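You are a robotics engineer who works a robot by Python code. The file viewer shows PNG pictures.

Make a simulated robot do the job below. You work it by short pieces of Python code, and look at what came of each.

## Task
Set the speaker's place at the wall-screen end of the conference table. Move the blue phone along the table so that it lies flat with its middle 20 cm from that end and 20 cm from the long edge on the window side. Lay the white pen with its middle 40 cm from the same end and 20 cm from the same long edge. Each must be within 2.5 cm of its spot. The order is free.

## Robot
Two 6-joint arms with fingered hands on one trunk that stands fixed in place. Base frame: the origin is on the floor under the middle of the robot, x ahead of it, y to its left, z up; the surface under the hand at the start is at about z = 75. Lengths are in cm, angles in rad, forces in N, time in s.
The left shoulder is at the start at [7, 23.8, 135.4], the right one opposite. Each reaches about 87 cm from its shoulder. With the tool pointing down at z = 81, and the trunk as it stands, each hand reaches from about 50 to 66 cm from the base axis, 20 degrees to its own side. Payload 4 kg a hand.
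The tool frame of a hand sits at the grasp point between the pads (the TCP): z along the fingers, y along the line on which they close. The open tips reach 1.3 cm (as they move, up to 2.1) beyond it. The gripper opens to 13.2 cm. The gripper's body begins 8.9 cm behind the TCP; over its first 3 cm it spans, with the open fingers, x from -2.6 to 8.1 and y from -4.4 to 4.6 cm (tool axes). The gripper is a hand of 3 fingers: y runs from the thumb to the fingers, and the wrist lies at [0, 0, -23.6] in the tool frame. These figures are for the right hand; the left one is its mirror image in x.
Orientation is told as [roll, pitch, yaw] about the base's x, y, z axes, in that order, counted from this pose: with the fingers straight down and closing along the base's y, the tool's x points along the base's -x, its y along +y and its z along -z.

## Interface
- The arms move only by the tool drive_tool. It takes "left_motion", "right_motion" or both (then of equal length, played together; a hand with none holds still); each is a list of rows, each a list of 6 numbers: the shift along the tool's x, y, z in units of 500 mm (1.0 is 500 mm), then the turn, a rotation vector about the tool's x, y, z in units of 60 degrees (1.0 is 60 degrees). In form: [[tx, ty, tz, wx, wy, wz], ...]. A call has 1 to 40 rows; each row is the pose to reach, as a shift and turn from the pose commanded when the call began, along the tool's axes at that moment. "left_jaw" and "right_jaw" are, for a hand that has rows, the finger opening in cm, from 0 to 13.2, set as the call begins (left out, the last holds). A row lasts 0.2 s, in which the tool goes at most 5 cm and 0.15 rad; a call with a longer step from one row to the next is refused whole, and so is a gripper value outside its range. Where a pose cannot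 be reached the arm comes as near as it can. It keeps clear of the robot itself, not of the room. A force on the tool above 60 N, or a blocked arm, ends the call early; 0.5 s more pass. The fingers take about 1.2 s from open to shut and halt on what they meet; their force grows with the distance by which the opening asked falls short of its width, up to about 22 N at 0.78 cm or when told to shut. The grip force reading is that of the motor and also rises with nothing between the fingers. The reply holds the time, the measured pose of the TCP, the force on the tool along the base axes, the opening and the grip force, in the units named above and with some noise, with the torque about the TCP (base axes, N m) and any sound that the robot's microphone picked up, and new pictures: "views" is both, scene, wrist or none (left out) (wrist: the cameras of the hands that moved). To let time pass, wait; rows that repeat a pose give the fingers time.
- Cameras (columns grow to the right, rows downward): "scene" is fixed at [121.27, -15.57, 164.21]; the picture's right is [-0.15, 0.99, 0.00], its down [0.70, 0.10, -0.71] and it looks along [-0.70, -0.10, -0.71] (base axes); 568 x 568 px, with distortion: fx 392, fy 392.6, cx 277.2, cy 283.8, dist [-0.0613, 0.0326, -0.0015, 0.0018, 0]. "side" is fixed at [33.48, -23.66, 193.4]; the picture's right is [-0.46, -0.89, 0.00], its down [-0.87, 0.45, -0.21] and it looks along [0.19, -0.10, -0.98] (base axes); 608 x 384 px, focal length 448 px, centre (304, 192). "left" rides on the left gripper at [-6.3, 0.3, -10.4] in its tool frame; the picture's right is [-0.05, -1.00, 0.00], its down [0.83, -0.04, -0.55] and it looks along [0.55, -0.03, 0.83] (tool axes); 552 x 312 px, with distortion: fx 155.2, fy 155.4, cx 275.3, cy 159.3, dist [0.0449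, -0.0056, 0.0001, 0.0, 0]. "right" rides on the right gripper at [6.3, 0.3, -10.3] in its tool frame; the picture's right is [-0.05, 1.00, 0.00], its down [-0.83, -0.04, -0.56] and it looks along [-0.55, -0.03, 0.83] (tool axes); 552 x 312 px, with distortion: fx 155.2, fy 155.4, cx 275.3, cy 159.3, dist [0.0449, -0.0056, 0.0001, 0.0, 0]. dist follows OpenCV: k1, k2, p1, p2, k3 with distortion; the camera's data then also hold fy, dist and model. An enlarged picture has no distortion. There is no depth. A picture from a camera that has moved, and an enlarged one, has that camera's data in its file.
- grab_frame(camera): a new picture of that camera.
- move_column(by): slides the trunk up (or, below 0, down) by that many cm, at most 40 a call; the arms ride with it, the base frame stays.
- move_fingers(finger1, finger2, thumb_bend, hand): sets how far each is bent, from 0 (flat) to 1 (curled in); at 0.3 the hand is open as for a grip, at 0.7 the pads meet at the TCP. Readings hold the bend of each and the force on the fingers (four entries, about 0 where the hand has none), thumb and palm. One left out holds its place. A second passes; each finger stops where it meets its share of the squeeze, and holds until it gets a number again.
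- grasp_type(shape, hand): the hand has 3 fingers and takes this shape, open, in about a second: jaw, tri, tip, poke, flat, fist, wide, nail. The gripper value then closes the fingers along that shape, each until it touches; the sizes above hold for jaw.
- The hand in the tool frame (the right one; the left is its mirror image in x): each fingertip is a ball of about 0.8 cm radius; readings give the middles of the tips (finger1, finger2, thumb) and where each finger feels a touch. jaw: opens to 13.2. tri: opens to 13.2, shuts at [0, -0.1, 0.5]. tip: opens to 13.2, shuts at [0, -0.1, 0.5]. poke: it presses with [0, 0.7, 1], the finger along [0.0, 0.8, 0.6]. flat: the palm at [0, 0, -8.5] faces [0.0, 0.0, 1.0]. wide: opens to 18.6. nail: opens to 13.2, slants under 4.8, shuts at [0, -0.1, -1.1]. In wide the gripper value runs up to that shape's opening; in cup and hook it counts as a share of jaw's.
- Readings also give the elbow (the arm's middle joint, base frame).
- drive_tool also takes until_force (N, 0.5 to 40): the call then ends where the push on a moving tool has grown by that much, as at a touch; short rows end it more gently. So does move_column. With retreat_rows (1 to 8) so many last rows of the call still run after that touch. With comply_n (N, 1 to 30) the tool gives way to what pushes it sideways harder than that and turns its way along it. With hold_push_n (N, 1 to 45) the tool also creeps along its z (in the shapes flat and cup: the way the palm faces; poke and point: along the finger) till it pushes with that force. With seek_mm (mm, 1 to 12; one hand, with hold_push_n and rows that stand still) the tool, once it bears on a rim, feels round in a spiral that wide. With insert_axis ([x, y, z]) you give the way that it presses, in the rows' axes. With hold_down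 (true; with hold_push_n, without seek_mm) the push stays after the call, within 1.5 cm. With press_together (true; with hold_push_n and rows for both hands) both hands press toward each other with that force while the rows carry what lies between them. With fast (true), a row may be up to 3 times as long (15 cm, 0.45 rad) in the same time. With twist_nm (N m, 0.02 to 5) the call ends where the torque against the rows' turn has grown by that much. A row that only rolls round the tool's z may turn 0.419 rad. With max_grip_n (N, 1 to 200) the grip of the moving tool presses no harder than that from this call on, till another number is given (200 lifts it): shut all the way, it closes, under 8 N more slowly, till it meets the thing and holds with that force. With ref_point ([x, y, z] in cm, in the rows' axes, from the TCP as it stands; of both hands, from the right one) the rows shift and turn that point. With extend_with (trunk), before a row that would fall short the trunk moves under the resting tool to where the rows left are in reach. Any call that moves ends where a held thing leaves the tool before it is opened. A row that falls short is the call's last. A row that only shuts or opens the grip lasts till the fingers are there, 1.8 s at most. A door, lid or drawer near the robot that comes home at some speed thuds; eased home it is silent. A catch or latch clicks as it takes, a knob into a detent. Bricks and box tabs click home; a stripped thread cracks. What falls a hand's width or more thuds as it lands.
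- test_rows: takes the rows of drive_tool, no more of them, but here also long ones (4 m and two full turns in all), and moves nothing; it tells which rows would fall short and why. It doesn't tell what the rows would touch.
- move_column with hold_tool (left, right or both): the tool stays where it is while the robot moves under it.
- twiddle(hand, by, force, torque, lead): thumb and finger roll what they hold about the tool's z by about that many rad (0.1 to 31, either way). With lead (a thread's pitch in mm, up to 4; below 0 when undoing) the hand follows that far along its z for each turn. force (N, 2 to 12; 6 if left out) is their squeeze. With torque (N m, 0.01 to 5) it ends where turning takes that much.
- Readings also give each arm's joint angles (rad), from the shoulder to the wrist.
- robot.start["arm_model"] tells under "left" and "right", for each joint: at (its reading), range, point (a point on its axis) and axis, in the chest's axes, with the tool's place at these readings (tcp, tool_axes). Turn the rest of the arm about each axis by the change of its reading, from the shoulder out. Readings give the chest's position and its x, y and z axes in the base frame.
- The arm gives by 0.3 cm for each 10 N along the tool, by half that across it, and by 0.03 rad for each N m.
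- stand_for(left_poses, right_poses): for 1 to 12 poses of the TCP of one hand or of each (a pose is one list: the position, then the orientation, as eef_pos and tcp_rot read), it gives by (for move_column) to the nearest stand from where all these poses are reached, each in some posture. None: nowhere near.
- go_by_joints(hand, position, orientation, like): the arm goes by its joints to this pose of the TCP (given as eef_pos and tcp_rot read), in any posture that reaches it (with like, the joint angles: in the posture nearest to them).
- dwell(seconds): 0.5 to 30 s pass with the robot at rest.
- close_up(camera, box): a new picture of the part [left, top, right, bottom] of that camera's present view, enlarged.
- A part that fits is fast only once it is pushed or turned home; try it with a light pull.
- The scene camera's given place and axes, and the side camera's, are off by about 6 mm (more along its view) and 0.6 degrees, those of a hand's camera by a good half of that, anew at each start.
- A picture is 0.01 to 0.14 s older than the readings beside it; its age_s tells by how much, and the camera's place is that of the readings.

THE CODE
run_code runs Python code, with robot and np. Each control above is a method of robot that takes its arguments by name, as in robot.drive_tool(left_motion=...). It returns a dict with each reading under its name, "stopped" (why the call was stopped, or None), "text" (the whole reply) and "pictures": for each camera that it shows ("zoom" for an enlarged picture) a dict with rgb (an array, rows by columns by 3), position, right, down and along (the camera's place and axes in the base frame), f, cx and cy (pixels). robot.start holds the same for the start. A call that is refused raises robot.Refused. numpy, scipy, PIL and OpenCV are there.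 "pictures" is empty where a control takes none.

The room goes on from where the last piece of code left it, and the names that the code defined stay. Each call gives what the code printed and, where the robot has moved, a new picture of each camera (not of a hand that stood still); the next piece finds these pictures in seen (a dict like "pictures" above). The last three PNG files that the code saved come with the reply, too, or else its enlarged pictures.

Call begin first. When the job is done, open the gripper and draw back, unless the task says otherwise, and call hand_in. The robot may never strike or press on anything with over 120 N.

Request:
begin()

```text
The code runs in /workdir/runs/start0.
t: 0.0
left_eef_pos: [54.37, 23.6, 94.56]
left_tcp_rot: [0.002, 0.001, 0.0]
left_wrist_force: [-1.1, 0.8, -0.2]
left_wrist_torque: [0.0, -0.01, 0.03]
left_gripper_width: 13.21
left_gripper_force: 0.0
left_shape: jaw
left_bend: [0.3, 0.3, 0.3]
left_finger forces: [0.1, 0.0, 0.1, 0.0, 0.0, 0.1]
left_fingertips: [[-1.19, 7.38, 0.53], [1.18, 7.42, 0.45], [0.01, -7.55, 0.42]]
left_joint angles: [0.469, 0.0, 0.0, 1.522, 0.0, -1.991, 1.571]
left_elbow: [24.22, 23.78, 108.33]
right_eef_pos: [39.55, -48.17, 94.73]
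right_tcp_rot: [0.001, 0.002, 0.002]
right_wrist_force: [-0.6, 0.8, 0.5]
right_wrist_torque: [-0.01, 0.0, -0.02]
right_gripper_width: 13.19
right_gripper_force: 0.1
right_shape: jaw
right_bend: [0.3, 0.3, 0.3]
right_finger forces: [0.0, 0.0, 0.1, 0.0, 0.0, 0.0]
right_fingertips: [[1.24, 7.36, 0.57], [-1.18, 7.45, 0.49], [-0.08, -7.53, 0.43]]
right_joint angles: [-0.141, 1.105, 0.0, 1.817, -2.056, 1.541, 1.791]
right_elbow: [7.97, -52.56, 120.89]
trunk travel left (down, up): [-80.0, 14.0]
chest position: [0.22, -0.08, 135.34]
chest axes: [[1.0, 0.0004, -0.0022], [-0.0004, 1.0, 0.001], [0.0022, -0.001, 1.0]]
at 0 s; pictures: scene, right, left, side
```

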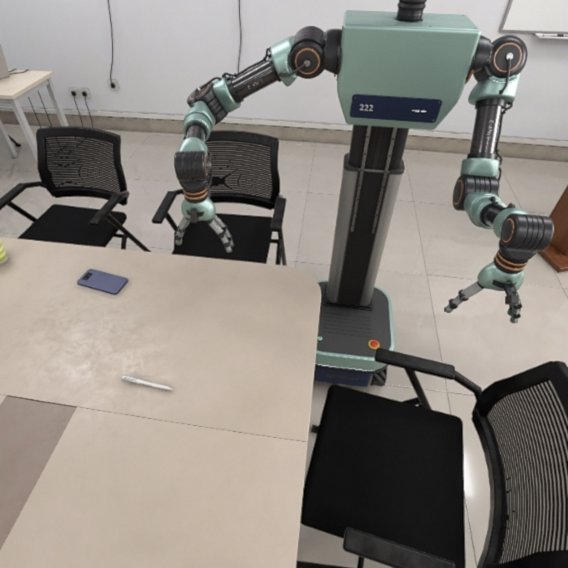

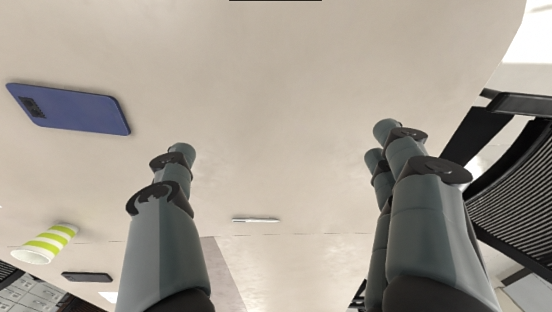

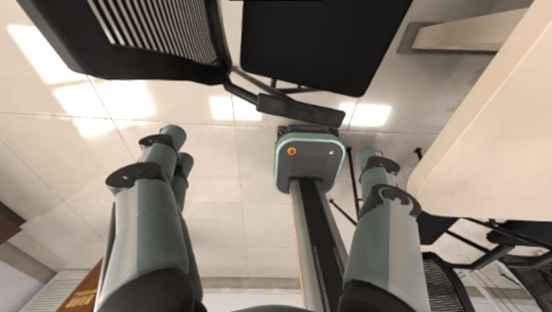

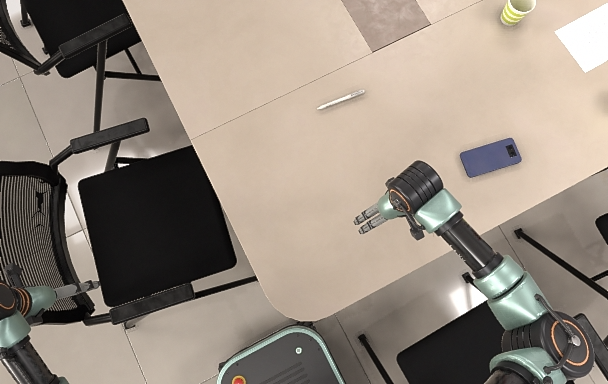

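```python
from PIL import Image
import cv2
print(robot.start.keys())
for k,p in robot.start['pictures'].items():
    print(k,{a:(b if a!='rgb' else b.shape) for a,b in p.items()})
print(robot.start['arm_model'])
def save(p,name,s=2):
    im=Image.fromarray(p['rgb']); im=im.resize((int(im.width*s),int(im.height*s)),Image.LANCZOS); im.save(name)
P=robot.start['pictures']
save(P['scene'],'a.png',2);save(P['right'],'b.png',2.5);save(P['left'],'c.png',2.5)
```

```text
dict_keys(['stopped', 'text', 't', 'left_eef_pos', 'left_tcp_rot', 'left_wrist_force', 'left_wrist_torque', 'left_gripper_width', 'left_gripper_force', 'left_shape', 'left_bend', 'left_finger forces', 'left_fingertips', 'left_joint angles', 'left_elbow', 'right_eef_pos', 'right_tcp_rot', 'right_wrist_force', 'right_wrist_torque', 'right_gripper_width', 'right_gripper_force', 'right_shape', 'right_bend', 'right_finger forces', 'right_fingertips', 'right_joint angles', 'right_elbow', 'trunk travel left (down, up)', 'chest position', 'chest axes', 'pictures', 'arm_model'])
scene {'position': array([121.27, -15.57, 164.21]), 'right': array([-0.1469,  0.9892,  0.    ]), 'down': array([ 0.7012,  0.1041, -0.7053]), 'along': array([-0.6976, -0.1036, -0.7089]), 'f': 392.0, 'cx': 277.2, 'cy': 283.8, 'fy': 392.6, 'dist': array([-0.0613,  0.0326, -0.0015,  0.0018,  0.    ]), 'model': 'radial', 'age_s': 0.033, 'rgb': (568, 568, 3)}
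right {'position': array([ 33.01, -47.91, 105.09]), 'right': array([0.0524, 0.9986, 0.0022]), 'down': array([ 0.8312, -0.0447,  0.5542]), 'along': array([ 0.5535, -0.0272, -0.8323]), 'f': 155.2, 'cx': 275.3, 'cy': 159.3, 'fy': 155.4, 'dist': array([ 0.0449, -0.0056,  0.0001,  0.    ,  0.    ]), 'model': 'radial', 'age_s': 0.052, 'rgb': (312, 552, 3)}
left {'position': array([ 60.56,  23.98, 104.89]), 'right': array([ 0.0536, -0.9985, -0.0015]), 'down': array([-0.8299, -0.0453,  0.5559]), 'along': array([-0.5552, -0.0286, -0.8312]), 'f': 155.2, 'cx': 275.3, 'cy': 159.3, 'fy': 155.4, 'dist': array([ 0.0449, -0.0056,  0.0001,  0.    ,  0.    ]), 'model': 'radial', 'age_s': 0.038, 'rgb': (312, 552, 3)}
side {'position': array([ 33.48, -23.66, 193.4 ]), 'right': array([-0.4563, -0.8898,  0.    ]), 'down': array([-0.8698,  0.446 , -0.2112]), 'along': array([ 0.1879, -0.0963, -0.9775]), 'f': 448.1, 'cx': 304.0, 'cy': 192.0, 'age_s': 0.018, 'rgb': (384, 608, 3)}
{'left': {'at': [0.47019, 0.00035, 0.0, 1.52175, 0.00035, -1.99072, 1.57097], 'range': [[-1.15192, 2.96706], [-0.40143, 2.56563], [0.0, 0.0], [0.03491, 2.51327], [-2.86234, 2.86234], [-2.00713, 2.00713], [-3.00197, 3.00197]], 'point': [[6.7, 16.93, 0.04], [6.7, 23.91, 0.03], [11.07, 23.9, -8.53], [23.95, 23.89, -27.15], [34.38, 23.89, -25.73], [53.94, 23.9, -16.92], [53.96, 23.9, -22.42]], 'axis': [[0.0, -1.0, 0.001], [0.8905, 0.0005, 0.455], [0.0, 0.0, 0.0], [0.0001, -1.0, 0.0008], [-0.9117, -0.0004, -0.4108], [0.0, -1.0, 0.001], [-0.0035, 0.001, 1.0]], 'slides': [False, False, False, False, False, False, False], 'tcp': [54.02, 23.88, -40.55], 'tool_axes': [[-1.0, -0.0001, -0.0035], [-0.0001, 1.0, -0.001], [0.0035, -0.001, -1.0]]}, 'right': {'at': [-0.1419, 1.10514, 0.0, 1.81759, -2.05547, 1.5413, 1.79036], 'range': [[-1.15192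, 2.96706], [-0.40143, 2.56563], [0.0, 0.0], [0.03491, 2.51327], [-2.86234, 2.86234], [-2.00713, 2.00713], [-3.00197, 3.00197]], 'point': [[6.7, -16.65, 0.08], [6.7, -23.63, 0.08], [6.1, -32.22, -4.18], [7.66, -52.28, -14.56], [18.05, -52.67, -16.22], [38.97, -47.99, -16.79], [38.99, -48.0, -22.29]], 'axis': [[0.0, -1.0, 0.001], [-0.9903, 0.0001, 0.1393], [0.0, 0.0, 0.0], [0.1245, -0.4482, 0.8853], [0.9755, 0.2182, -0.0267], [-0.2183, 0.9759, -0.0016], [0.003, -0.0009, -1.0]], 'slides': [False, False, False, False, False, False, False], 'tcp': [39.04, -48.01, -40.42], 'tool_axes': [[-1.0, -0.0005, -0.003], [-0.0005, 1.0, -0.0009], [0.003, -0.0009, -1.0]]}}
at 0 s; pictures: a.png, b.png, c.png
```

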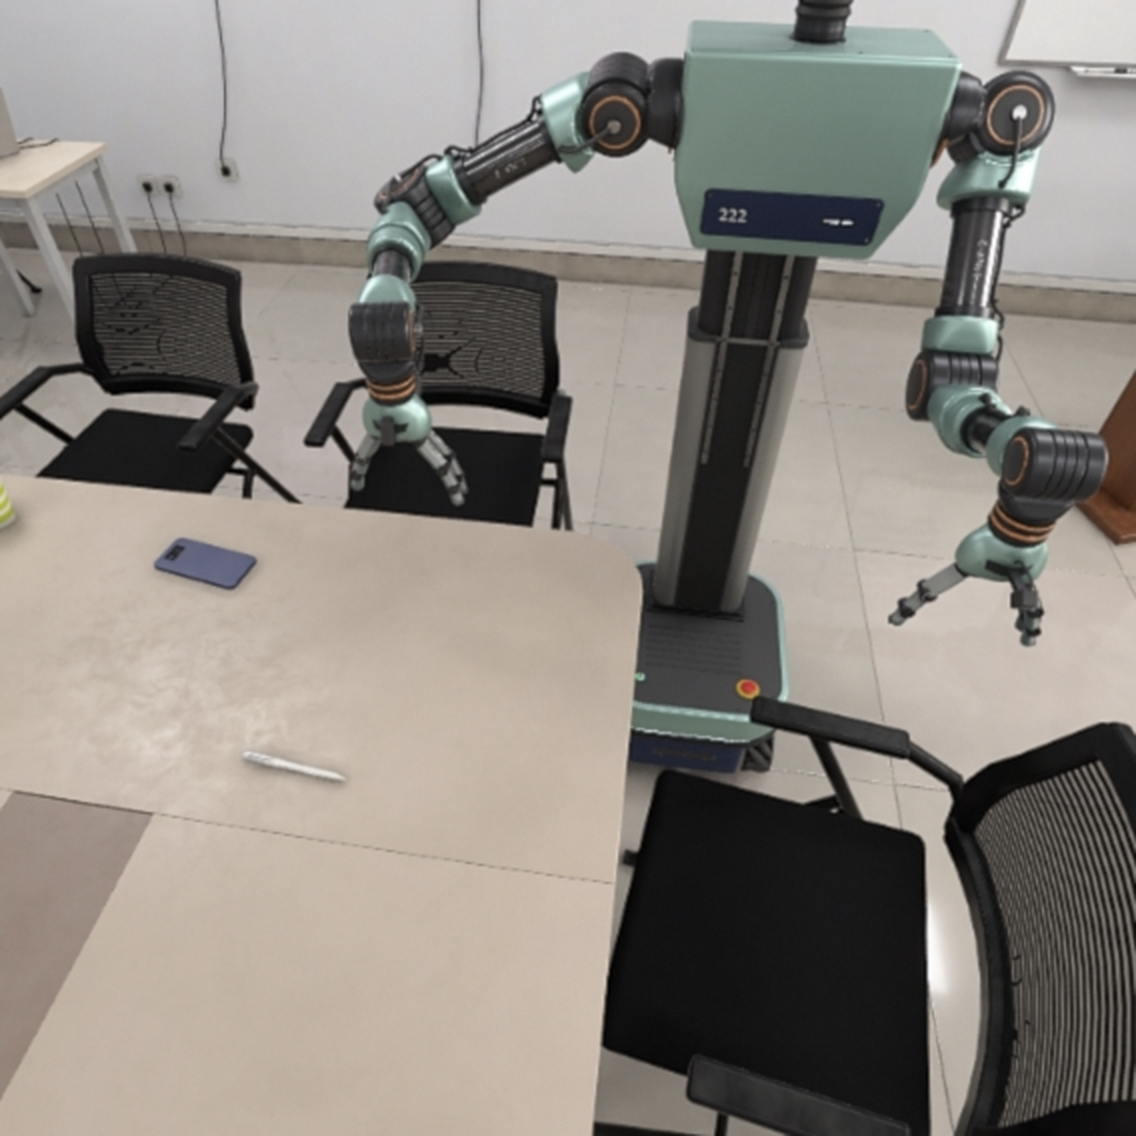

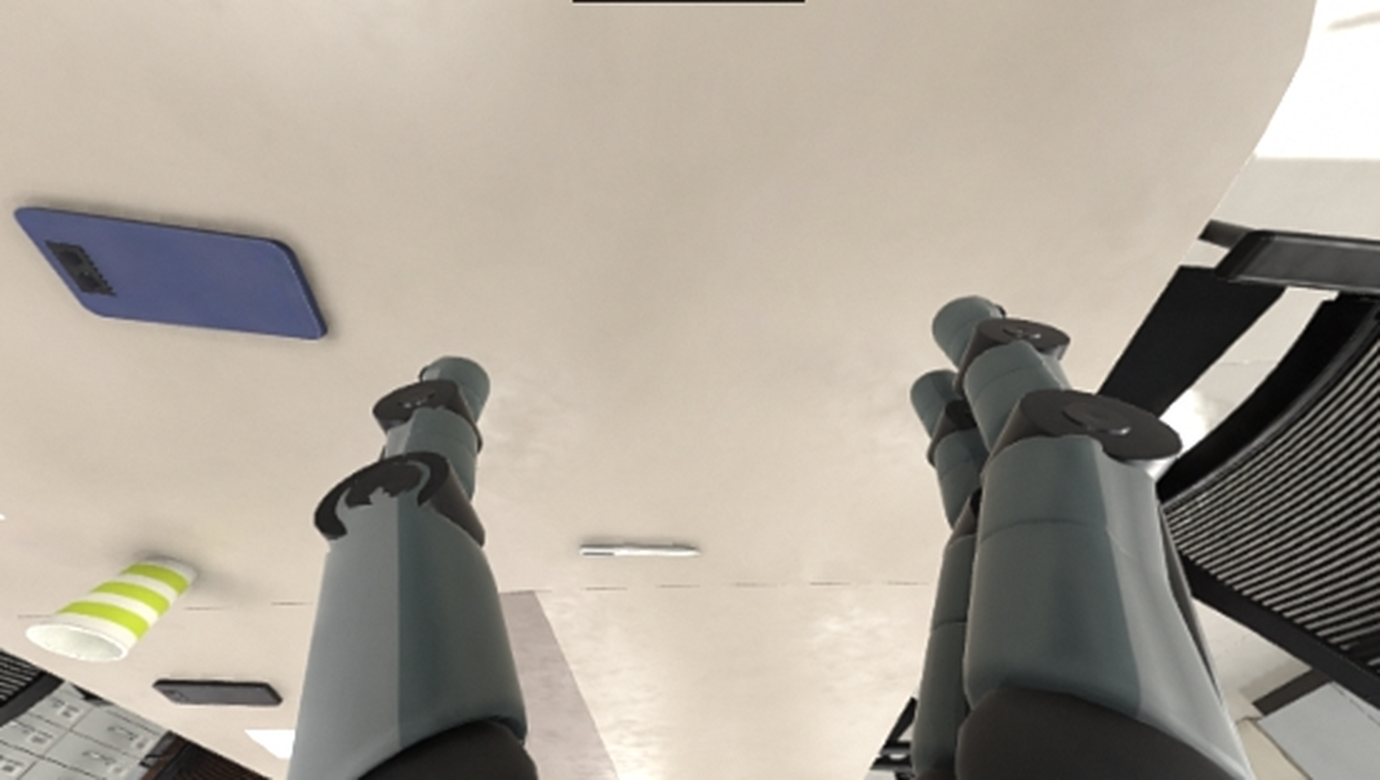

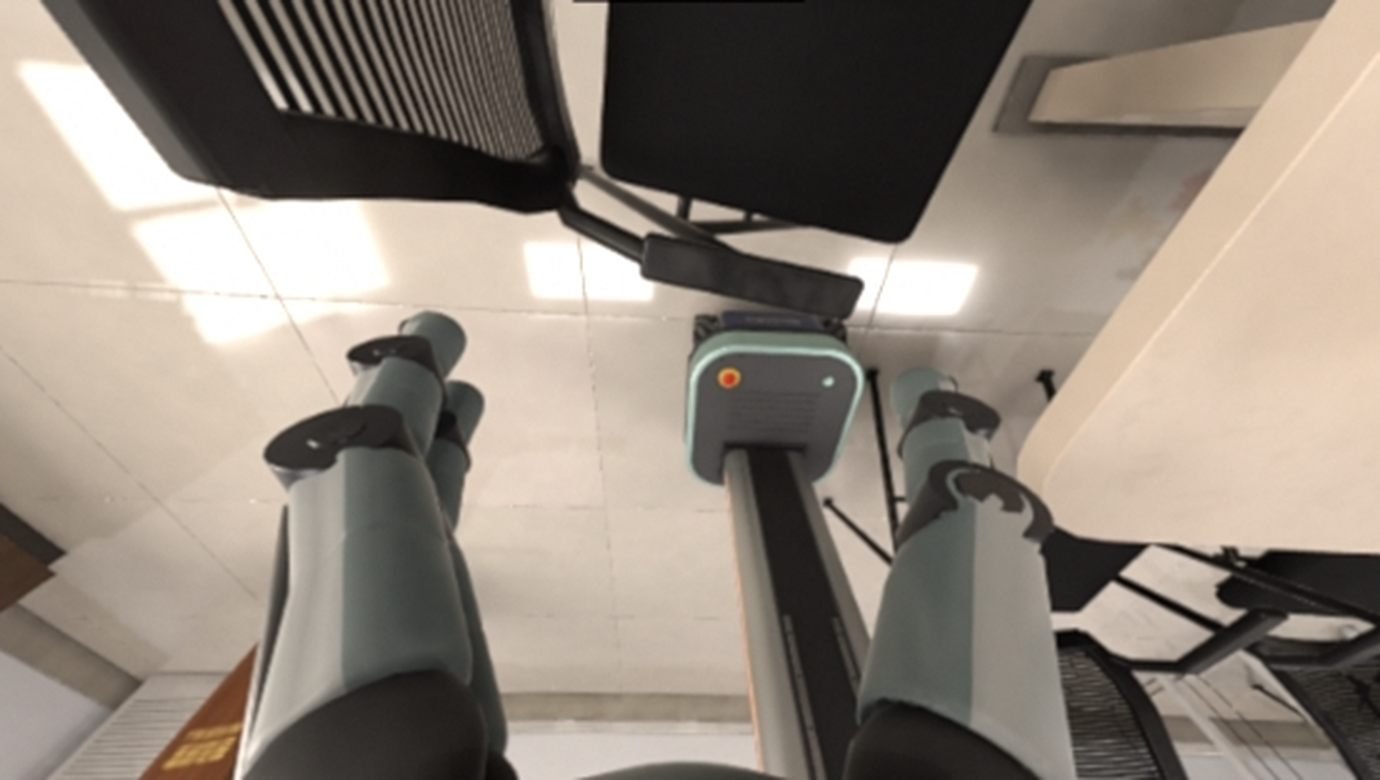

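```python
from scipy.spatial.transform import Rotation as Rot
R0=np.diag([-1.,1,-1])
def rpy2R(r): return Rot.from_euler('xyz',r).as_matrix()@R0
def R2rpy(R): return Rot.from_matrix(R@R0.T).as_euler('xyz')
def ray(p,u,v):
    K=np.array([[p['f'],0,p['cx']],[0,p.get('fy',p['f']),p['cy']],[0,0,1.]])
    if p.get('dist') is not None:
        x,y=cv2.undistortPointsIter(np.array([[[u,v]]],float),K,np.array(p['dist'],float),None,None,(cv2.TERM_CRITERIA_COUNT|cv2.TERM_CRITERIA_EPS,100,1e-9))[0,0]
    else:
        x,y=(u-p['cx'])/K[0,0],(v-p['cy'])/K[1,1]
    d=np.array(p['right'])*x+np.array(p['down'])*y+np.array(p['along'])
    return np.array(p['position'],float),d/np.linalg.norm(d)
def onz(p,u,v,z=75.):
    o,d=ray(p,u,v); return o+d*(z-o[2])/d[2]
def proj(p,X):
    X=np.atleast_2d(X)-np.array(p['position'])
    c=np.stack([X@p['right'],X@p['down'],X@p['along']],1)
    K=np.array([[p['f'],0,p['cx']],[0,p.get('fy',p['f']),p['cy']],[0,0,1.]])
    d=np.array(p['dist'],float) if p.get('dist') is not None else np.zeros(5)
    return cv2.projectPoints(c,np.zeros(3),np.zeros(3),K,d)[0][:,0]
S=P['scene'];D=P['side'];Rr=P['right']
for n,pp,pts in [('scene',S,[(0,238),(140,251),(285,266),(320,290),(306,442),(297,567),(103,281),(147,383)]),('side',D,[(131,0),(192,139),(262,297),(335,313),(607,171),(491,158),(341,100)]),('right',Rr,[(70,109),(256,220),(502,62),(480,93)])]:
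    print(n,[onz(pp,*q).round(1).tolist() for q in pts])
st=dict(robot.start)
cmd={h:(np.array(st[h+'_eef_pos'],float),rpy2R(st[h+'_tcp_rot'])) for h in('left','right')}
def rows_to(h,pos,R,step=4.0,rstep=0.12,frm=None,n=None):
    p0,Rc=frm if frm else cmd[h]
    d=Rc.T@(np.array(pos,float)-p0); w=Rot.from_matrix(Rc.T@R).as_rotvec()
    if n is None: n=max(1,int(np.ceil(max(np.linalg.norm(d)/step,np.linalg.norm(w)/rstep))))
    return [list(d*k/n/50)+list(w*k/n/(np.pi/3)) for k in range(1,n+1)]
print(robot.test_rows(right_motion=rows_to('right',[55,-45,110],rpy2R([0,-1.0,0])))['text'])
print(robot.test_rows(left_motion=rows_to('left',[54,24,110],rpy2R([0,0,0])))['text'])
```

```text
scene [[25.0, -134.8, 75.0], [24.5, -79.0, 75.0], [24.8, -27.3, 75.0], [34.2, -14.8, 75.0], [83.4, -14.5, 75.0], [107.9, -13.8, 75.0], [40.6, -85.3, 75.0], [74.3, -56.7, 75.0]]
side [[131.8, -16.2, 75.0], [83.8, -14.5, 75.0], [36.6, -13.1, 75.0], [24.5, -27.9, 75.0], [23.7, -111.6, 75.0], [41.3, -85.4, 75.0], [75.2, -56.8, 75.0]]
right [[40.0, -85.7, 75.0], [75.4, -56.1, 75.0], [36.6, -12.4, 75.0], [41.1, -12.7, 75.0]]
right hand would fall short: row 3, 4, 5, 6, 7, 8, 9 (row 3: the arm can't take that pose from this posture; short by 1.9 cm and 0.087 rad; the last pose is in reach with the trunk moved by 5.0 cm; with extend_with the robot looks for a place from which the rows are in reach)
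right fingertips at the last pose, as now bent (base frame): [[54.5, -37.6, 108.8], [55.8, -37.6, 110.8], [55.1, -52.5, 109.9]]
left hand would fall short: row 1, 2, 3, 4 (row 1: joint 5 at its end (1 is at the shoulder); short by 3.0 cm and 0.0 rad; no clear posture reaches the last pose from here; it does with the tool turned by [0.0, -0.524, 0.0] rad about the base axes; with extend_with the robot looks for a place from which the rows are in reach)
left fingertips at the last pose, as now bent (base frame): [[55.1, 31.6, 109.6], [52.7, 31.6, 109.6], [53.9, 16.7, 109.8]]
at 0 s; pictures: scene, side
```

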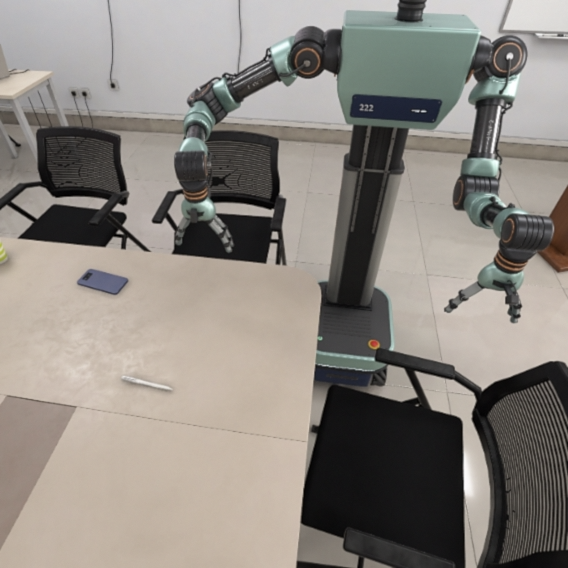

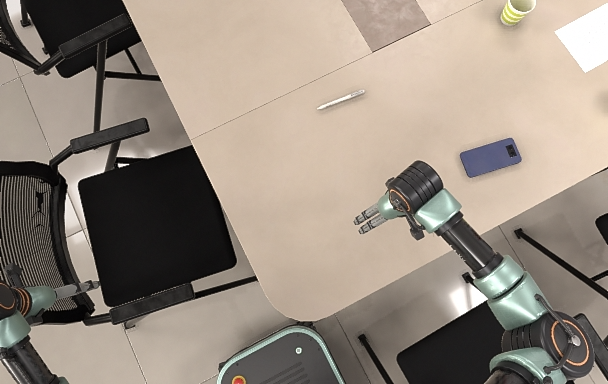

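```python
for pos,r in [([60,-48,105],[0,-1.0,0]),([62,-48,100],[0,-0.9,0]),([65,-40,105],[0,-1.0,0.5]),([55,-48,98],[0,-0.7,0])]:
    print(pos,r,robot.test_rows(right_motion=rows_to('right',pos,rpy2R(r)))['text'])
for pos,r in [([62,30,110],[0,-1.2,0]),([65,30,120],[0,-1.57,0]),([54,40,110],[1.0,0,0]),([60,24,105],[0,-0.8,0])]:
    print(pos,r,robot.test_rows(left_motion=rows_to('left',pos,rpy2R(r)))['text'])
```

```text
[60, -48, 105] [0, -1.0, 0] every row is in reach
right fingertips at the last pose, as now bent (base frame): [[59.5, -40.6, 103.8], [60.8, -40.6, 105.8], [60.1, -55.5, 104.9]]
[62, -48, 100] [0, -0.9, 0] every row is in reach
right fingertips at the last pose, as now bent (base frame): [[61.4, -40.6, 98.9], [62.9, -40.6, 100.7], [62.1, -55.5, 99.9]]
[65, -40, 105] [0, -1.0, 0.5] every row is in reach
right fingertips at the last pose, as now bent (base frame): [[61.0, -33.6, 103.8], [62.2, -33.0, 105.8], [68.7, -46.4, 104.9]]
[55, -48, 98] [0, -0.7, 0] every row is in reach
right fingertips at the last pose, as now bent (base frame): [[54.2, -40.6, 96.9], [56.0, -40.6, 98.5], [55.0, -55.5, 97.8]]
[62, 30, 110] [0, -1.2, 0] every row is in reach
left fingertips at the last pose, as now bent (base frame): [[62.8, 37.6, 111.1], [62.0, 37.6, 108.8], [62.3, 22.7, 110.0]]
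[65, 30, 120] [0, -1.57, 0] every row is in reach
left fingertips at the last pose, as now bent (base frame): [[65.4, 37.6, 121.3], [65.4, 37.6, 118.9], [65.3, 22.7, 120.2]]
[54, 40, 110] [1.0, 0, 0] left hand would fall short: row 1, 2, 3, 4, 5, 6, 7, 8 (row 1: joint 5 at its end (1 is at the shoulder); short by 1.0 cm and 0.035 rad; another posture of the arm reaches the last pose; with extend_with the robot looks for a place from which the rows are in reach)
left fingertips at the last pose, as now bent (base frame): [[55.1, 44.6, 116.1], [52.7, 44.6, 116.1], [54.0, 36.5, 103.6]]
[60, 24, 105] [0, -0.8, 0] every row is in reach
left fingertips at the last pose, as now bent (base frame): [[61.1, 31.6, 105.6], [59.5, 31.6, 103.9], [60.2, 16.7, 104.9]]
at 0 s; pictures: scene, side
```

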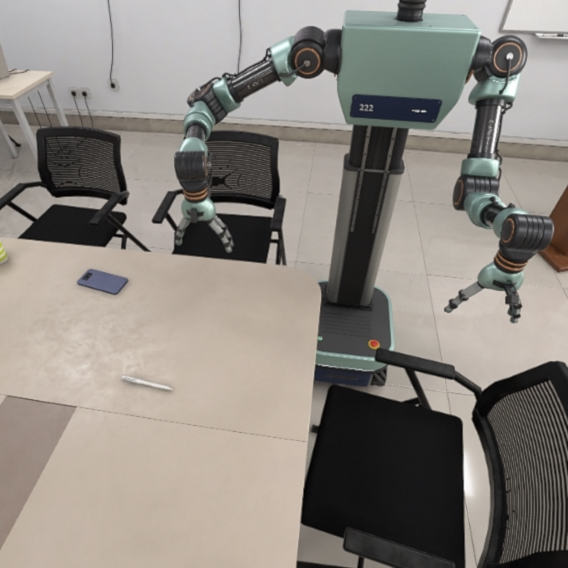

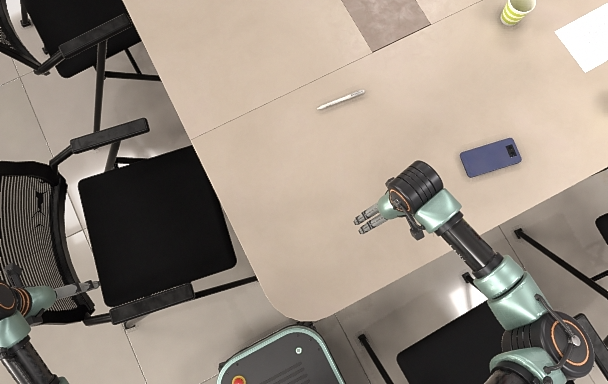

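```python
def show(r,h='right'):
    print('t',r['t'],'stopped',r['stopped'],'pos',r[h+'_eef_pos'],'rot',r[h+'_tcp_rot'],'F',r[h+'_wrist_force'],'w',r[h+'_gripper_width'],'gf',r[h+'_gripper_force'],'ff',r.get(h+'_finger forces'))
def sync(r,h='right'):
    cmd[h]=(np.array(r[h+'_eef_pos'],float),rpy2R(r[h+'_tcp_rot']))
last={}
def go(pos,rpy,h='right',step=4.0,rstep=0.12,n=None,check=True,hold=0,**kw):
    R=rpy2R(rpy) if np.shape(rpy)==(3,) else rpy
    rows=rows_to(h,pos,R,step,rstep,n=n)
    rows+= [rows[-1]]*hold
    if check:
        t=robot.test_rows(**{h+'_motion':rows})['text']
        if 'every row is in reach' not in t:
            print('NOT MOVED',t); return None
    r=robot.drive_tool(**{h+'_motion':rows},**kw)
    if r['stopped'] or kw.get('hold_push_n'): sync(r,h)
    else: cmd[h]=(np.array(pos,float),R)
    last['r']=r
    show(r,h); return r
r=go([60,-48,105],[0,-1.0,0],views='wrist')
print(r['text'])
def savr(p,name,s=2.5):
    im=Image.fromarray(p['rgb'][::-1,::-1]); im=im.resize((int(im.width*s),int(im.height*s)),Image.LANCZOS); im.save(name)
savr(r['pictures']['right'],'a.png')
```

```text
t 2.9 stopped None pos [59.87, -47.98, 104.84] rot [0.005, -0.999, -0.002] F [0.3, 0.2, -0.4] w 13.19 gf 0.1 ff [0.0, 0.0, 0.0, 0.0, 0.0, 0.0]
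t: 2.9
left_eef_pos: [54.36, 23.59, 94.57]
left_tcp_rot: [0.002, 0.001, 0.0]
left_wrist_force: [-0.1, -0.4, 0.1]
left_wrist_torque: [0.02, 0.0, -0.01]
left_gripper_width: 13.21
left_gripper_force: 0.1
left_shape: jaw
left_bend: [0.3, 0.3, 0.3]
left_finger forces: [0.0, 0.1, 0.0, 0.1, 0.0, 0.0]
left_fingertips: [[-1.19, 7.38, 0.53], [1.18, 7.42, 0.45], [0.01, -7.55, 0.42]]
left_joint angles: [0.469, 0.0, 0.0, 1.522, -0.002, -1.993, 1.571]
left_elbow: [24.22, 23.78, 108.33]
right_eef_pos: [59.87, -47.98, 104.84]
right_tcp_rot: [0.005, -0.999, -0.002]
right_wrist_force: [0.3, 0.2, -0.4]
right_wrist_torque: [0.0, 0.01, -0.02]
right_gripper_width: 13.19
right_gripper_force: 0.1
right_shape: jaw
right_bend: [0.3, 0.3, 0.3]
right_finger forces: [0.0, 0.0, 0.0, 0.0, 0.0, 0.0]
right_fingertips: [[1.24, 7.36, 0.57], [-1.18, 7.45, 0.49], [-0.08, -7.53, 0.43]]
right_joint angles: [-0.11, 1.051, 0.0, 1.799, -2.393, 0.602, 1.922]
right_elbow: [7.79, -51.54, 119.21]
right joints allow a turn about the tool's z of: [1.047, -4.887]
trunk travel left (down, up): [-80.0, 14.0]
chest position: [0.24, -0.08, 135.34]
chest axes: [[1.0, 0.0, -0.0024], [0.0, 1.0, 0.001], [0.0024, -0.001, 1.0]]
at 3 s; pictures: scene, right, side, a.png
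```

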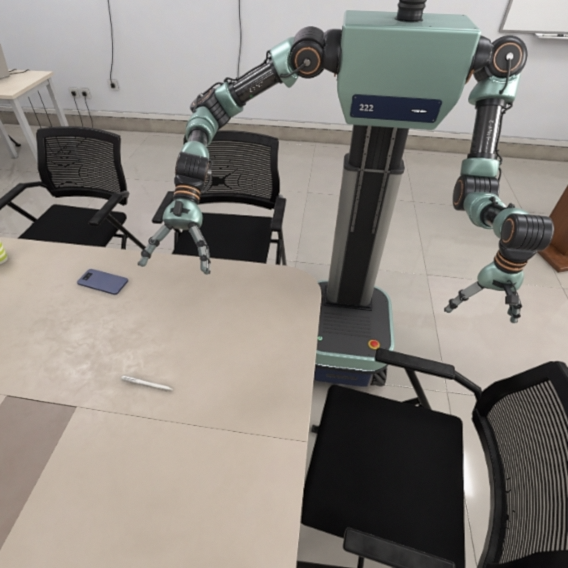

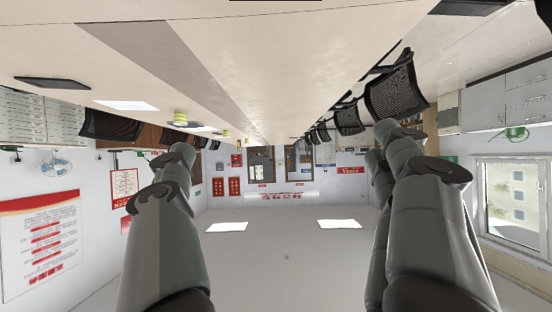

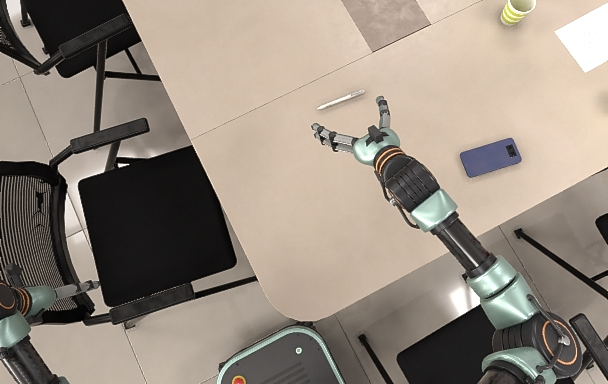

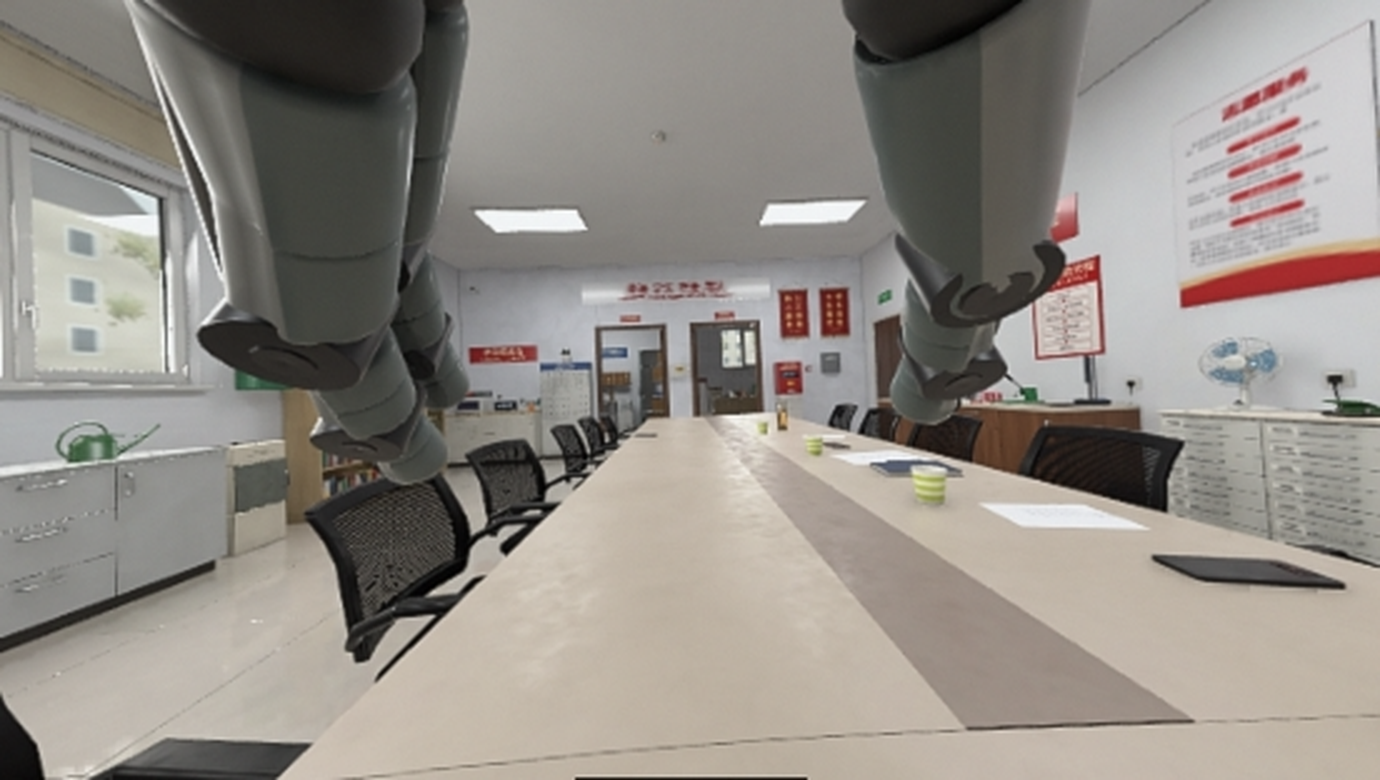

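```python
z1=robot.close_up(camera='side',box=[440,110,540,210])['pictures']['zoom']
z2=robot.close_up(camera='side',box=[291,50,391,150])['pictures']['zoom']
z3=robot.close_up(camera='scene',box=[55,235,155,335])['pictures']['zoom']
for z in (z1,z2,z3): print({a:(b if a!='rgb' else b.shape) for a,b in z.items()})
save(z1,'a.png',1);save(z2,'b.png',1);save(z3,'c.png',1)
```

```text
{'position': array([ 33.48, -23.66, 193.4 ]), 'right': array([-0.4563, -0.8898,  0.    ]), 'down': array([-0.8698,  0.446 , -0.2112]), 'along': array([ 0.1879, -0.0963, -0.9775]), 'f': 1720.9, 'cx': -410.2, 'cy': 314.9, 'age_s': 0.039, 'rgb': (384, 608, 3)}
{'position': array([ 33.48, -23.66, 193.4 ]), 'right': array([-0.4563, -0.8898,  0.    ]), 'down': array([-0.8698,  0.446 , -0.2112]), 'along': array([ 0.1879, -0.0963, -0.9775]), 'f': 1720.9, 'cx': 161.9, 'cy': 545.3, 'age_s': 0.039, 'rgb': (384, 608, 3)}
{'position': array([121.27, -15.57, 164.21]), 'right': array([-0.1469,  0.9892,  0.    ]), 'down': array([ 0.7012,  0.1041, -0.7053]), 'along': array([-0.6976, -0.1036, -0.7089]), 'f': 2143.2, 'cx': 1241.0, 'cy': 275.8, 'age_s': 0.02, 'rgb': (568, 568, 3)}
at 3 s; pictures: a.png, b.png, c.png
```

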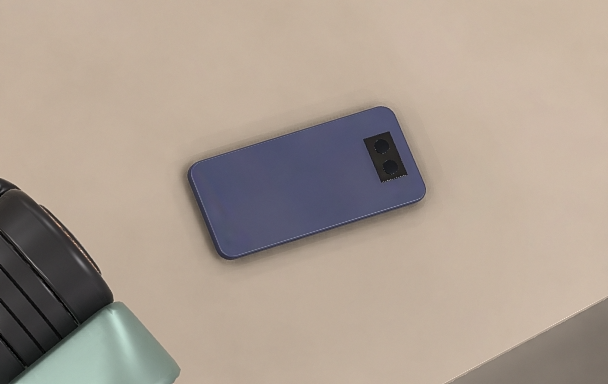

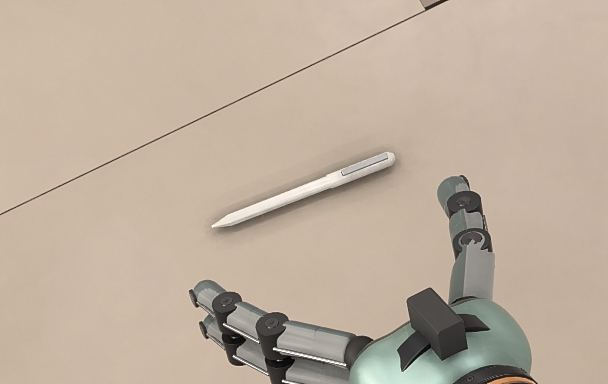

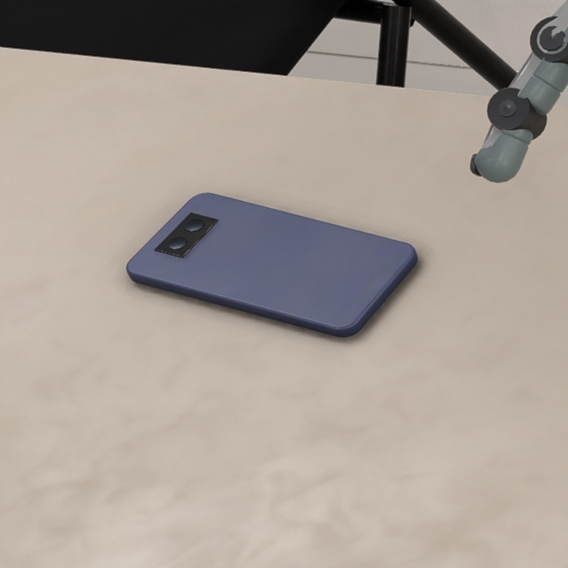

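```python
np.set_printoptions(suppress=True,precision=2,linewidth=150)
print('side',[onz(z1,*q,75.9).round(2).tolist() for q in [(186,166),(387,102),(430,196),(224,262)]])
print('scene',[onz(z3,*q,75.9).round(2).tolist() for q in [(420,246),(200,189),(121,269),(348,332)]])
print('pen',[onz(z2,*q,75.5).round(2).tolist() for q in [(211,227),(395,157)]])
for yaw in (1.57,-1.57):
  for p in ([41,-85,76],[44,-34,76],[75,-57,76],[64,-34,76],[41,-85,85],[44,-34,85]):
    print(yaw,p,robot.stand_for(right_poses=[p+[0,0,yaw]])['text'])
```

```text
side [[46.35, -77.94, 75.9], [43.87, -93.28, 75.9], [36.56, -92.18, 75.9], [39.1, -76.65, 75.9]]
scene [[39.03, -76.71, 75.9], [36.29, -91.93, 75.9], [43.41, -93.16, 75.9], [46.24, -77.86, 75.9]]
pen [[75.66, -49.31, 75.5], [74.35, -63.91, 75.5]]
1.57 [41, -85, 76] by: None
1.57 [44, -34, 76] by: -10.0
1.57 [75, -57, 76] by: None
1.57 [64, -34, 76] by: None
1.57 [41, -85, 85] by: None
1.57 [44, -34, 85] by: 0.0
-1.57 [41, -85, 76] by: None
-1.57 [44, -34, 76] by: -10.0
-1.57 [75, -57, 76] by: None
-1.57 [64, -34, 76] by: -30.0
-1.57 [41, -85, 85] by: None
-1.57 [44, -34, 85] by: 0.0
at 3 s; pictures: scene, side
```

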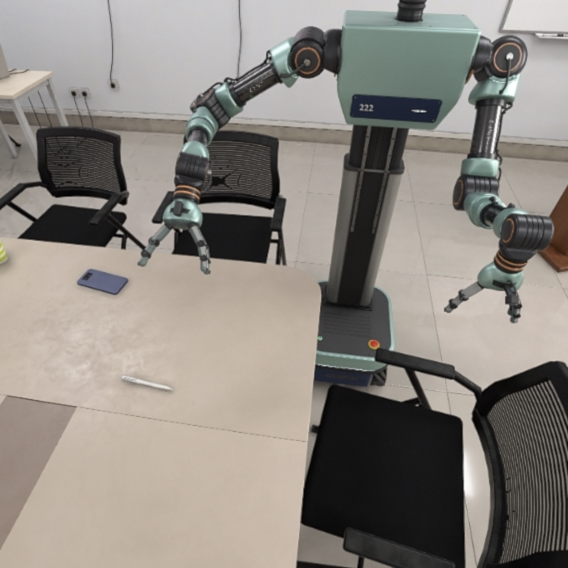

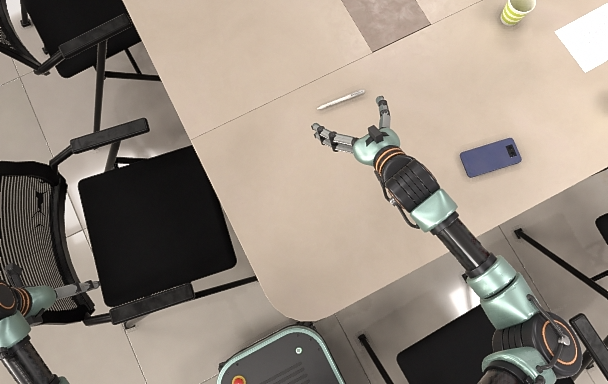

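```python
from scipy.optimize import least_squares
AM=robot.start['arm_model']
def fk(q,h='right',cz=135.34):
    m=AM[h]; T=np.eye(4); pts=[]
    for i in range(7):
        p=np.array(m['point'][i]); pts.append((T@np.r_[p,1])[:3])
        a=np.array(m['axis'][i])
        if np.linalg.norm(a)<.5: continue
        R=Rot.from_rotvec(a/np.linalg.norm(a)*(q[i]-m['at'][i])).as_matrix()
        A=np.eye(4);A[:3,:3]=R;A[:3,3]=p-R@p; T=T@A
    o=np.array([0.22,-0.08,cz])
    return (T@np.r_[m['tcp'],1])[:3]+o, T[:3,:3]@np.array(m['tool_axes']).T, np.array(pts)+o
def ik(pos,R,q0,h='right',cz=135.34):
    rg=np.array(AM[h]['range']); idx=[0,1,3,4,5,6]
    def f(x):
        q=np.zeros(7);q[idx]=x; p,Rq,_=fk(q,h,cz)
        return np.r_[p-pos,30*Rot.from_matrix(Rq@R.T).as_rotvec()]
    s=least_squares(f,np.clip(np.array(q0)[idx],rg[idx,0]+1e-3,rg[idx,1]-1e-3),bounds=(rg[idx,0],rg[idx,1]))
    q=np.zeros(7);q[idx]=s.x
    return q,np.linalg.norm(s.fun)
q=last['r']['right_joint angles'];print(fk(q))
for sh in ('tip','nail','tri','poke','jaw'):
    r=robot.grasp_type(shape=sh,hand='right'); print(sh,r['right_fingertips'],r['right_bend'],r['right_gripper_width'])
for b in (0.1,0.2,0.4,0.5,0.6):
    r=robot.move_fingers(finger1=b,finger2=b,thumb_bend=b,hand='right'); print(b,r['right_fingertips'],r['right_bend'])
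r=robot.move_fingers(finger1=0.3,finger2=0.3,thumb_bend=1.0,hand='right'); print(r['right_fingertips'],r['right_bend'])
```

```text
(array([ 59.56, -47.83, 105.32]), array([[-0.54, -0.  ,  0.84],
       [ 0.  ,  1.  ,  0.  ],
       [-0.84,  0.  , -0.54]]), array([[  6.92, -16.73, 135.42],
       [  6.92, -23.71, 135.42],
       [  6.41, -32.05, 130.69],
       [  8.18, -51.54, 119.3 ],
       [ 18.6 , -52.09, 117.85],
       [ 39.62, -47.88, 118.  ],
       [ 44.27, -47.87, 115.05]]))
tip [[1.24, 7.36, 0.57], [-1.18, 7.45, 0.49], [-0.08, -7.53, 0.43]] [0.3, 0.3, 0.3] 13.19
nail [[1.24, 7.36, 0.57], [-1.18, 7.45, 0.49], [-0.08, -7.53, 0.43]] [0.3, 0.3, 0.3] 13.19
tri [[1.24, 7.36, 0.57], [-1.18, 7.45, 0.49], [-0.08, -7.53, 0.43]] [0.3, 0.3, 0.3] 13.19
poke [[1.17, 1.6, -1.76], [-1.26, 1.63, -1.79], [-0.02, 2.69, -1.37]] [0.73, 0.73, 1.0] 0.0
jaw [[1.2, 6.9, 0.74], [-1.23, 6.92, 0.76], [0.0, -7.14, 0.67]] [0.33, 0.33, 0.3] 13.08
0.1 [[1.18, 9.54, -0.62], [-1.24, 9.51, -0.67], [-0.01, -9.16, -0.62]] [0.1, 0.1, 0.07]
0.2 [[1.18, 8.52, 0.02], [-1.21, 8.54, -0.06], [-0.01, -8.6, -0.17]] [0.2, 0.2, 0.16]
0.4 [[1.28, 6.29, 0.53], [-1.23, 6.16, 0.46], [-0.03, -8.08, 0.03]] [0.37, 0.37, 0.31]
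0.5 [[1.25, 4.14, 0.56], [-1.21, 4.09, 0.47], [-0.03, -4.57, 0.47]] [0.5, 0.5, 0.5]
0.6 [[1.21, 2.5, 0.48], [-1.26, 2.57, 0.47], [0.02, -2.62, 0.38]] [0.6, 0.6, 0.6]
[[1.24, 6.17, 0.77], [-1.23, 6.22, 0.78], [-0.04, 2.73, -2.99]] [0.37, 0.37, 1.0]
at 15 s; pictures: scene, right, side
```

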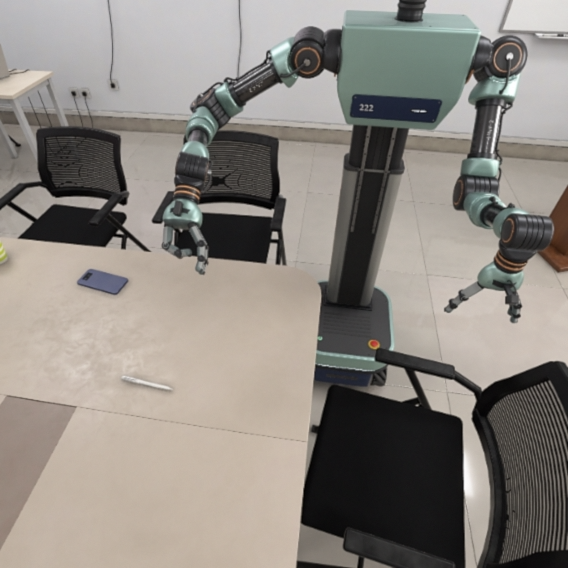

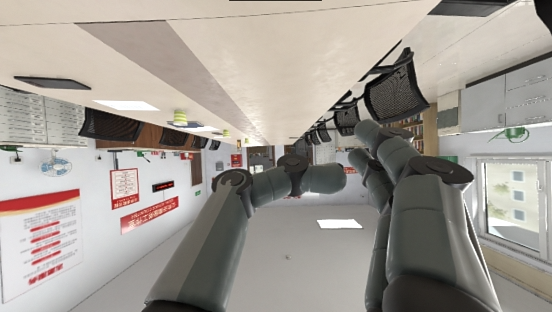

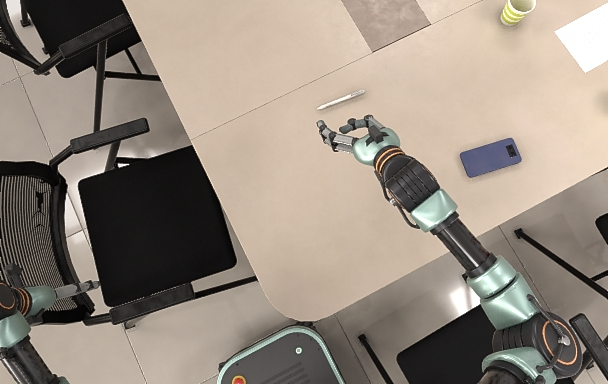

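```python
r=robot.grasp_type(shape='jaw',hand='right'); print(r['right_fingertips'])
q0=r['right_joint angles']
def Rz(a): return Rot.from_euler('z',a).as_matrix()
def Ry(a): return Rot.from_euler('y',a).as_matrix()
def Rx(a): return Rot.from_euler('x',a).as_matrix()
for pos in ([35,-65,100],[30,-70,100],[35,-70,105],[40,-60,95]):
  for tilt in (0.3,0.5,0.7):
    for rl in (0,-0.5):
      R=Ry(tilt)@Rx(rl)@Rz(np.pi)@R0
      q,e=ik(np.array(pos),R,[-0.14,1.1,0,1.8,-2.05,1.54,-1.35]); 
      if e<0.3: print(pos,tilt,rl,q,round(e,2),'cam along',R@[-0.55,-0.03,0.83])
print(robot.test_rows(left_motion=rows_to('left',[62,24,128],rpy2R([0,-1.4,0])))['text'])
```

```text
[[1.12, 6.96, 0.67], [-1.22, 6.96, 0.61], [-0.07, -7.21, 0.47]]
[35, -65, 100] 0.3 0 [ 0.21  1.12  0.    1.21 -2.16  1.91 -1.91] 0.0 cam along [-0.77  0.03 -0.63]
[35, -65, 100] 0.3 -0.5 [-0.03  1.12  0.    1.63 -2.53  1.85 -1.67] 0.0 cam along [-0.74 -0.37 -0.55]
[30, -70, 100] 0.3 0 [-0.04  1.32  0.    1.15 -1.9   1.71 -1.98] 0.0 cam along [-0.77  0.03 -0.63]
[30, -70, 100] 0.5 0 [ 0.37  1.06  0.    0.94 -2.47  2.01 -2.18] 0.2 cam along [-0.88  0.03 -0.46]
[30, -70, 100] 0.5 -0.5 [-0.07  1.17  0.    1.48 -2.54  1.87 -1.85] 0.0 cam along [-0.84 -0.37 -0.39]
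[35, -70, 105] 0.3 0 [ 0.45  1.12  0.    1.01 -2.34  1.99 -2.13] 0.0 cam along [-0.77  0.03 -0.63]
[35, -70, 105] 0.3 -0.5 [-0.02  1.29  0.    1.53 -2.37  1.79 -1.74] 0.0 cam along [-0.74 -0.37 -0.55]
[40, -60, 95] 0.3 0 [ 0.39  0.85  0.    1.13 -2.47  1.94 -1.92] 0.0 cam along [-0.77  0.03 -0.63]
every row is in reach
left fingertips at the last pose, as now bent (base frame): [[62.6, 31.6, 129.2], [62.2, 31.6, 126.9], [62.3, 16.7, 128.1]]
at 16 s; pictures: scene, right, side
```

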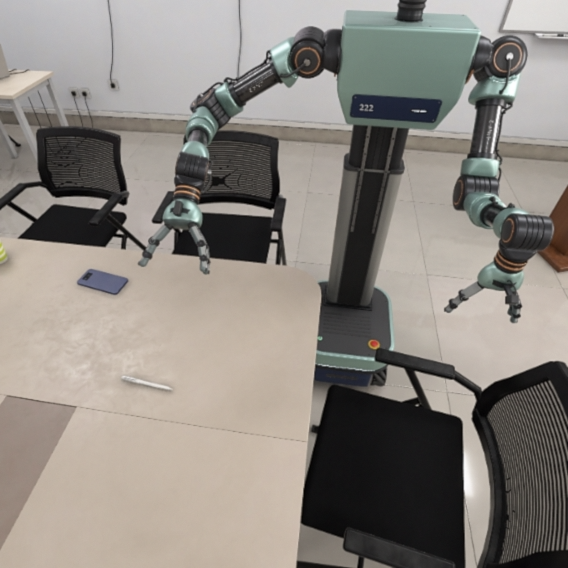

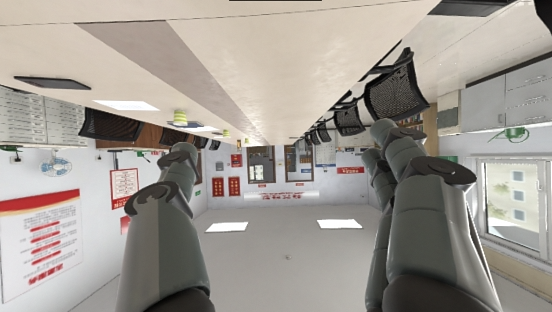

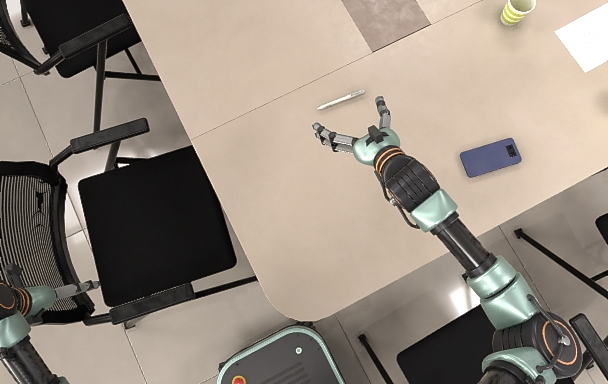

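```python
r=go([62,24,128],[0,-1.4,0],h='left')
r=go([40,-62,98],[0,0,0])
r=go([40,-62,98],[0,0,1.6],rstep=0.3)
r=go([40,-62,98],[0,0,3.14],rstep=0.3,views='wrist')
back0=r['pictures']['right']
r=go([30,-76,106],Ry(0.5)@Rx(-0.7)@Rz(np.pi)@R0,views='wrist')
if r: savr(r['pictures']['right'],'a.png')
```

```text
t 19.3 stopped None pos [62.06, 24.05, 128.15] rot [-0.012, -1.399, 0.01] F [0.4, -0.9, 1.0] w 13.21 gf 0.0 ff [0.0, 0.0, 0.0, 0.0, 0.0, 0.0]
NOT MOVED right hand would fall short: row 3, 4, 5, 6, 7, 8, 9 (row 3: the arm can't take that pose from this posture; short by 0.7 cm and 0.017 rad; another posture of the arm reaches the last pose; with extend_with the robot looks for a place from which the rows are in reach)
right fingertips at the last pose, as now bent (base frame): [[38.6, -54.5, 97.5], [41.0, -54.6, 97.5], [39.7, -69.5, 97.7]]
Traceback (most recent call last):
  File "code9", line 4, in <module>
    r=go([40,-62,98],[0,0,1.6],rstep=0.3)
  File "code4", line 15, in go
    r=robot.drive_tool(**{h+'_motion':rows},**kw)
Refused: row 1 steps farther than a row can; nothing moved
at 19 s; pictures: scene, left, side
```

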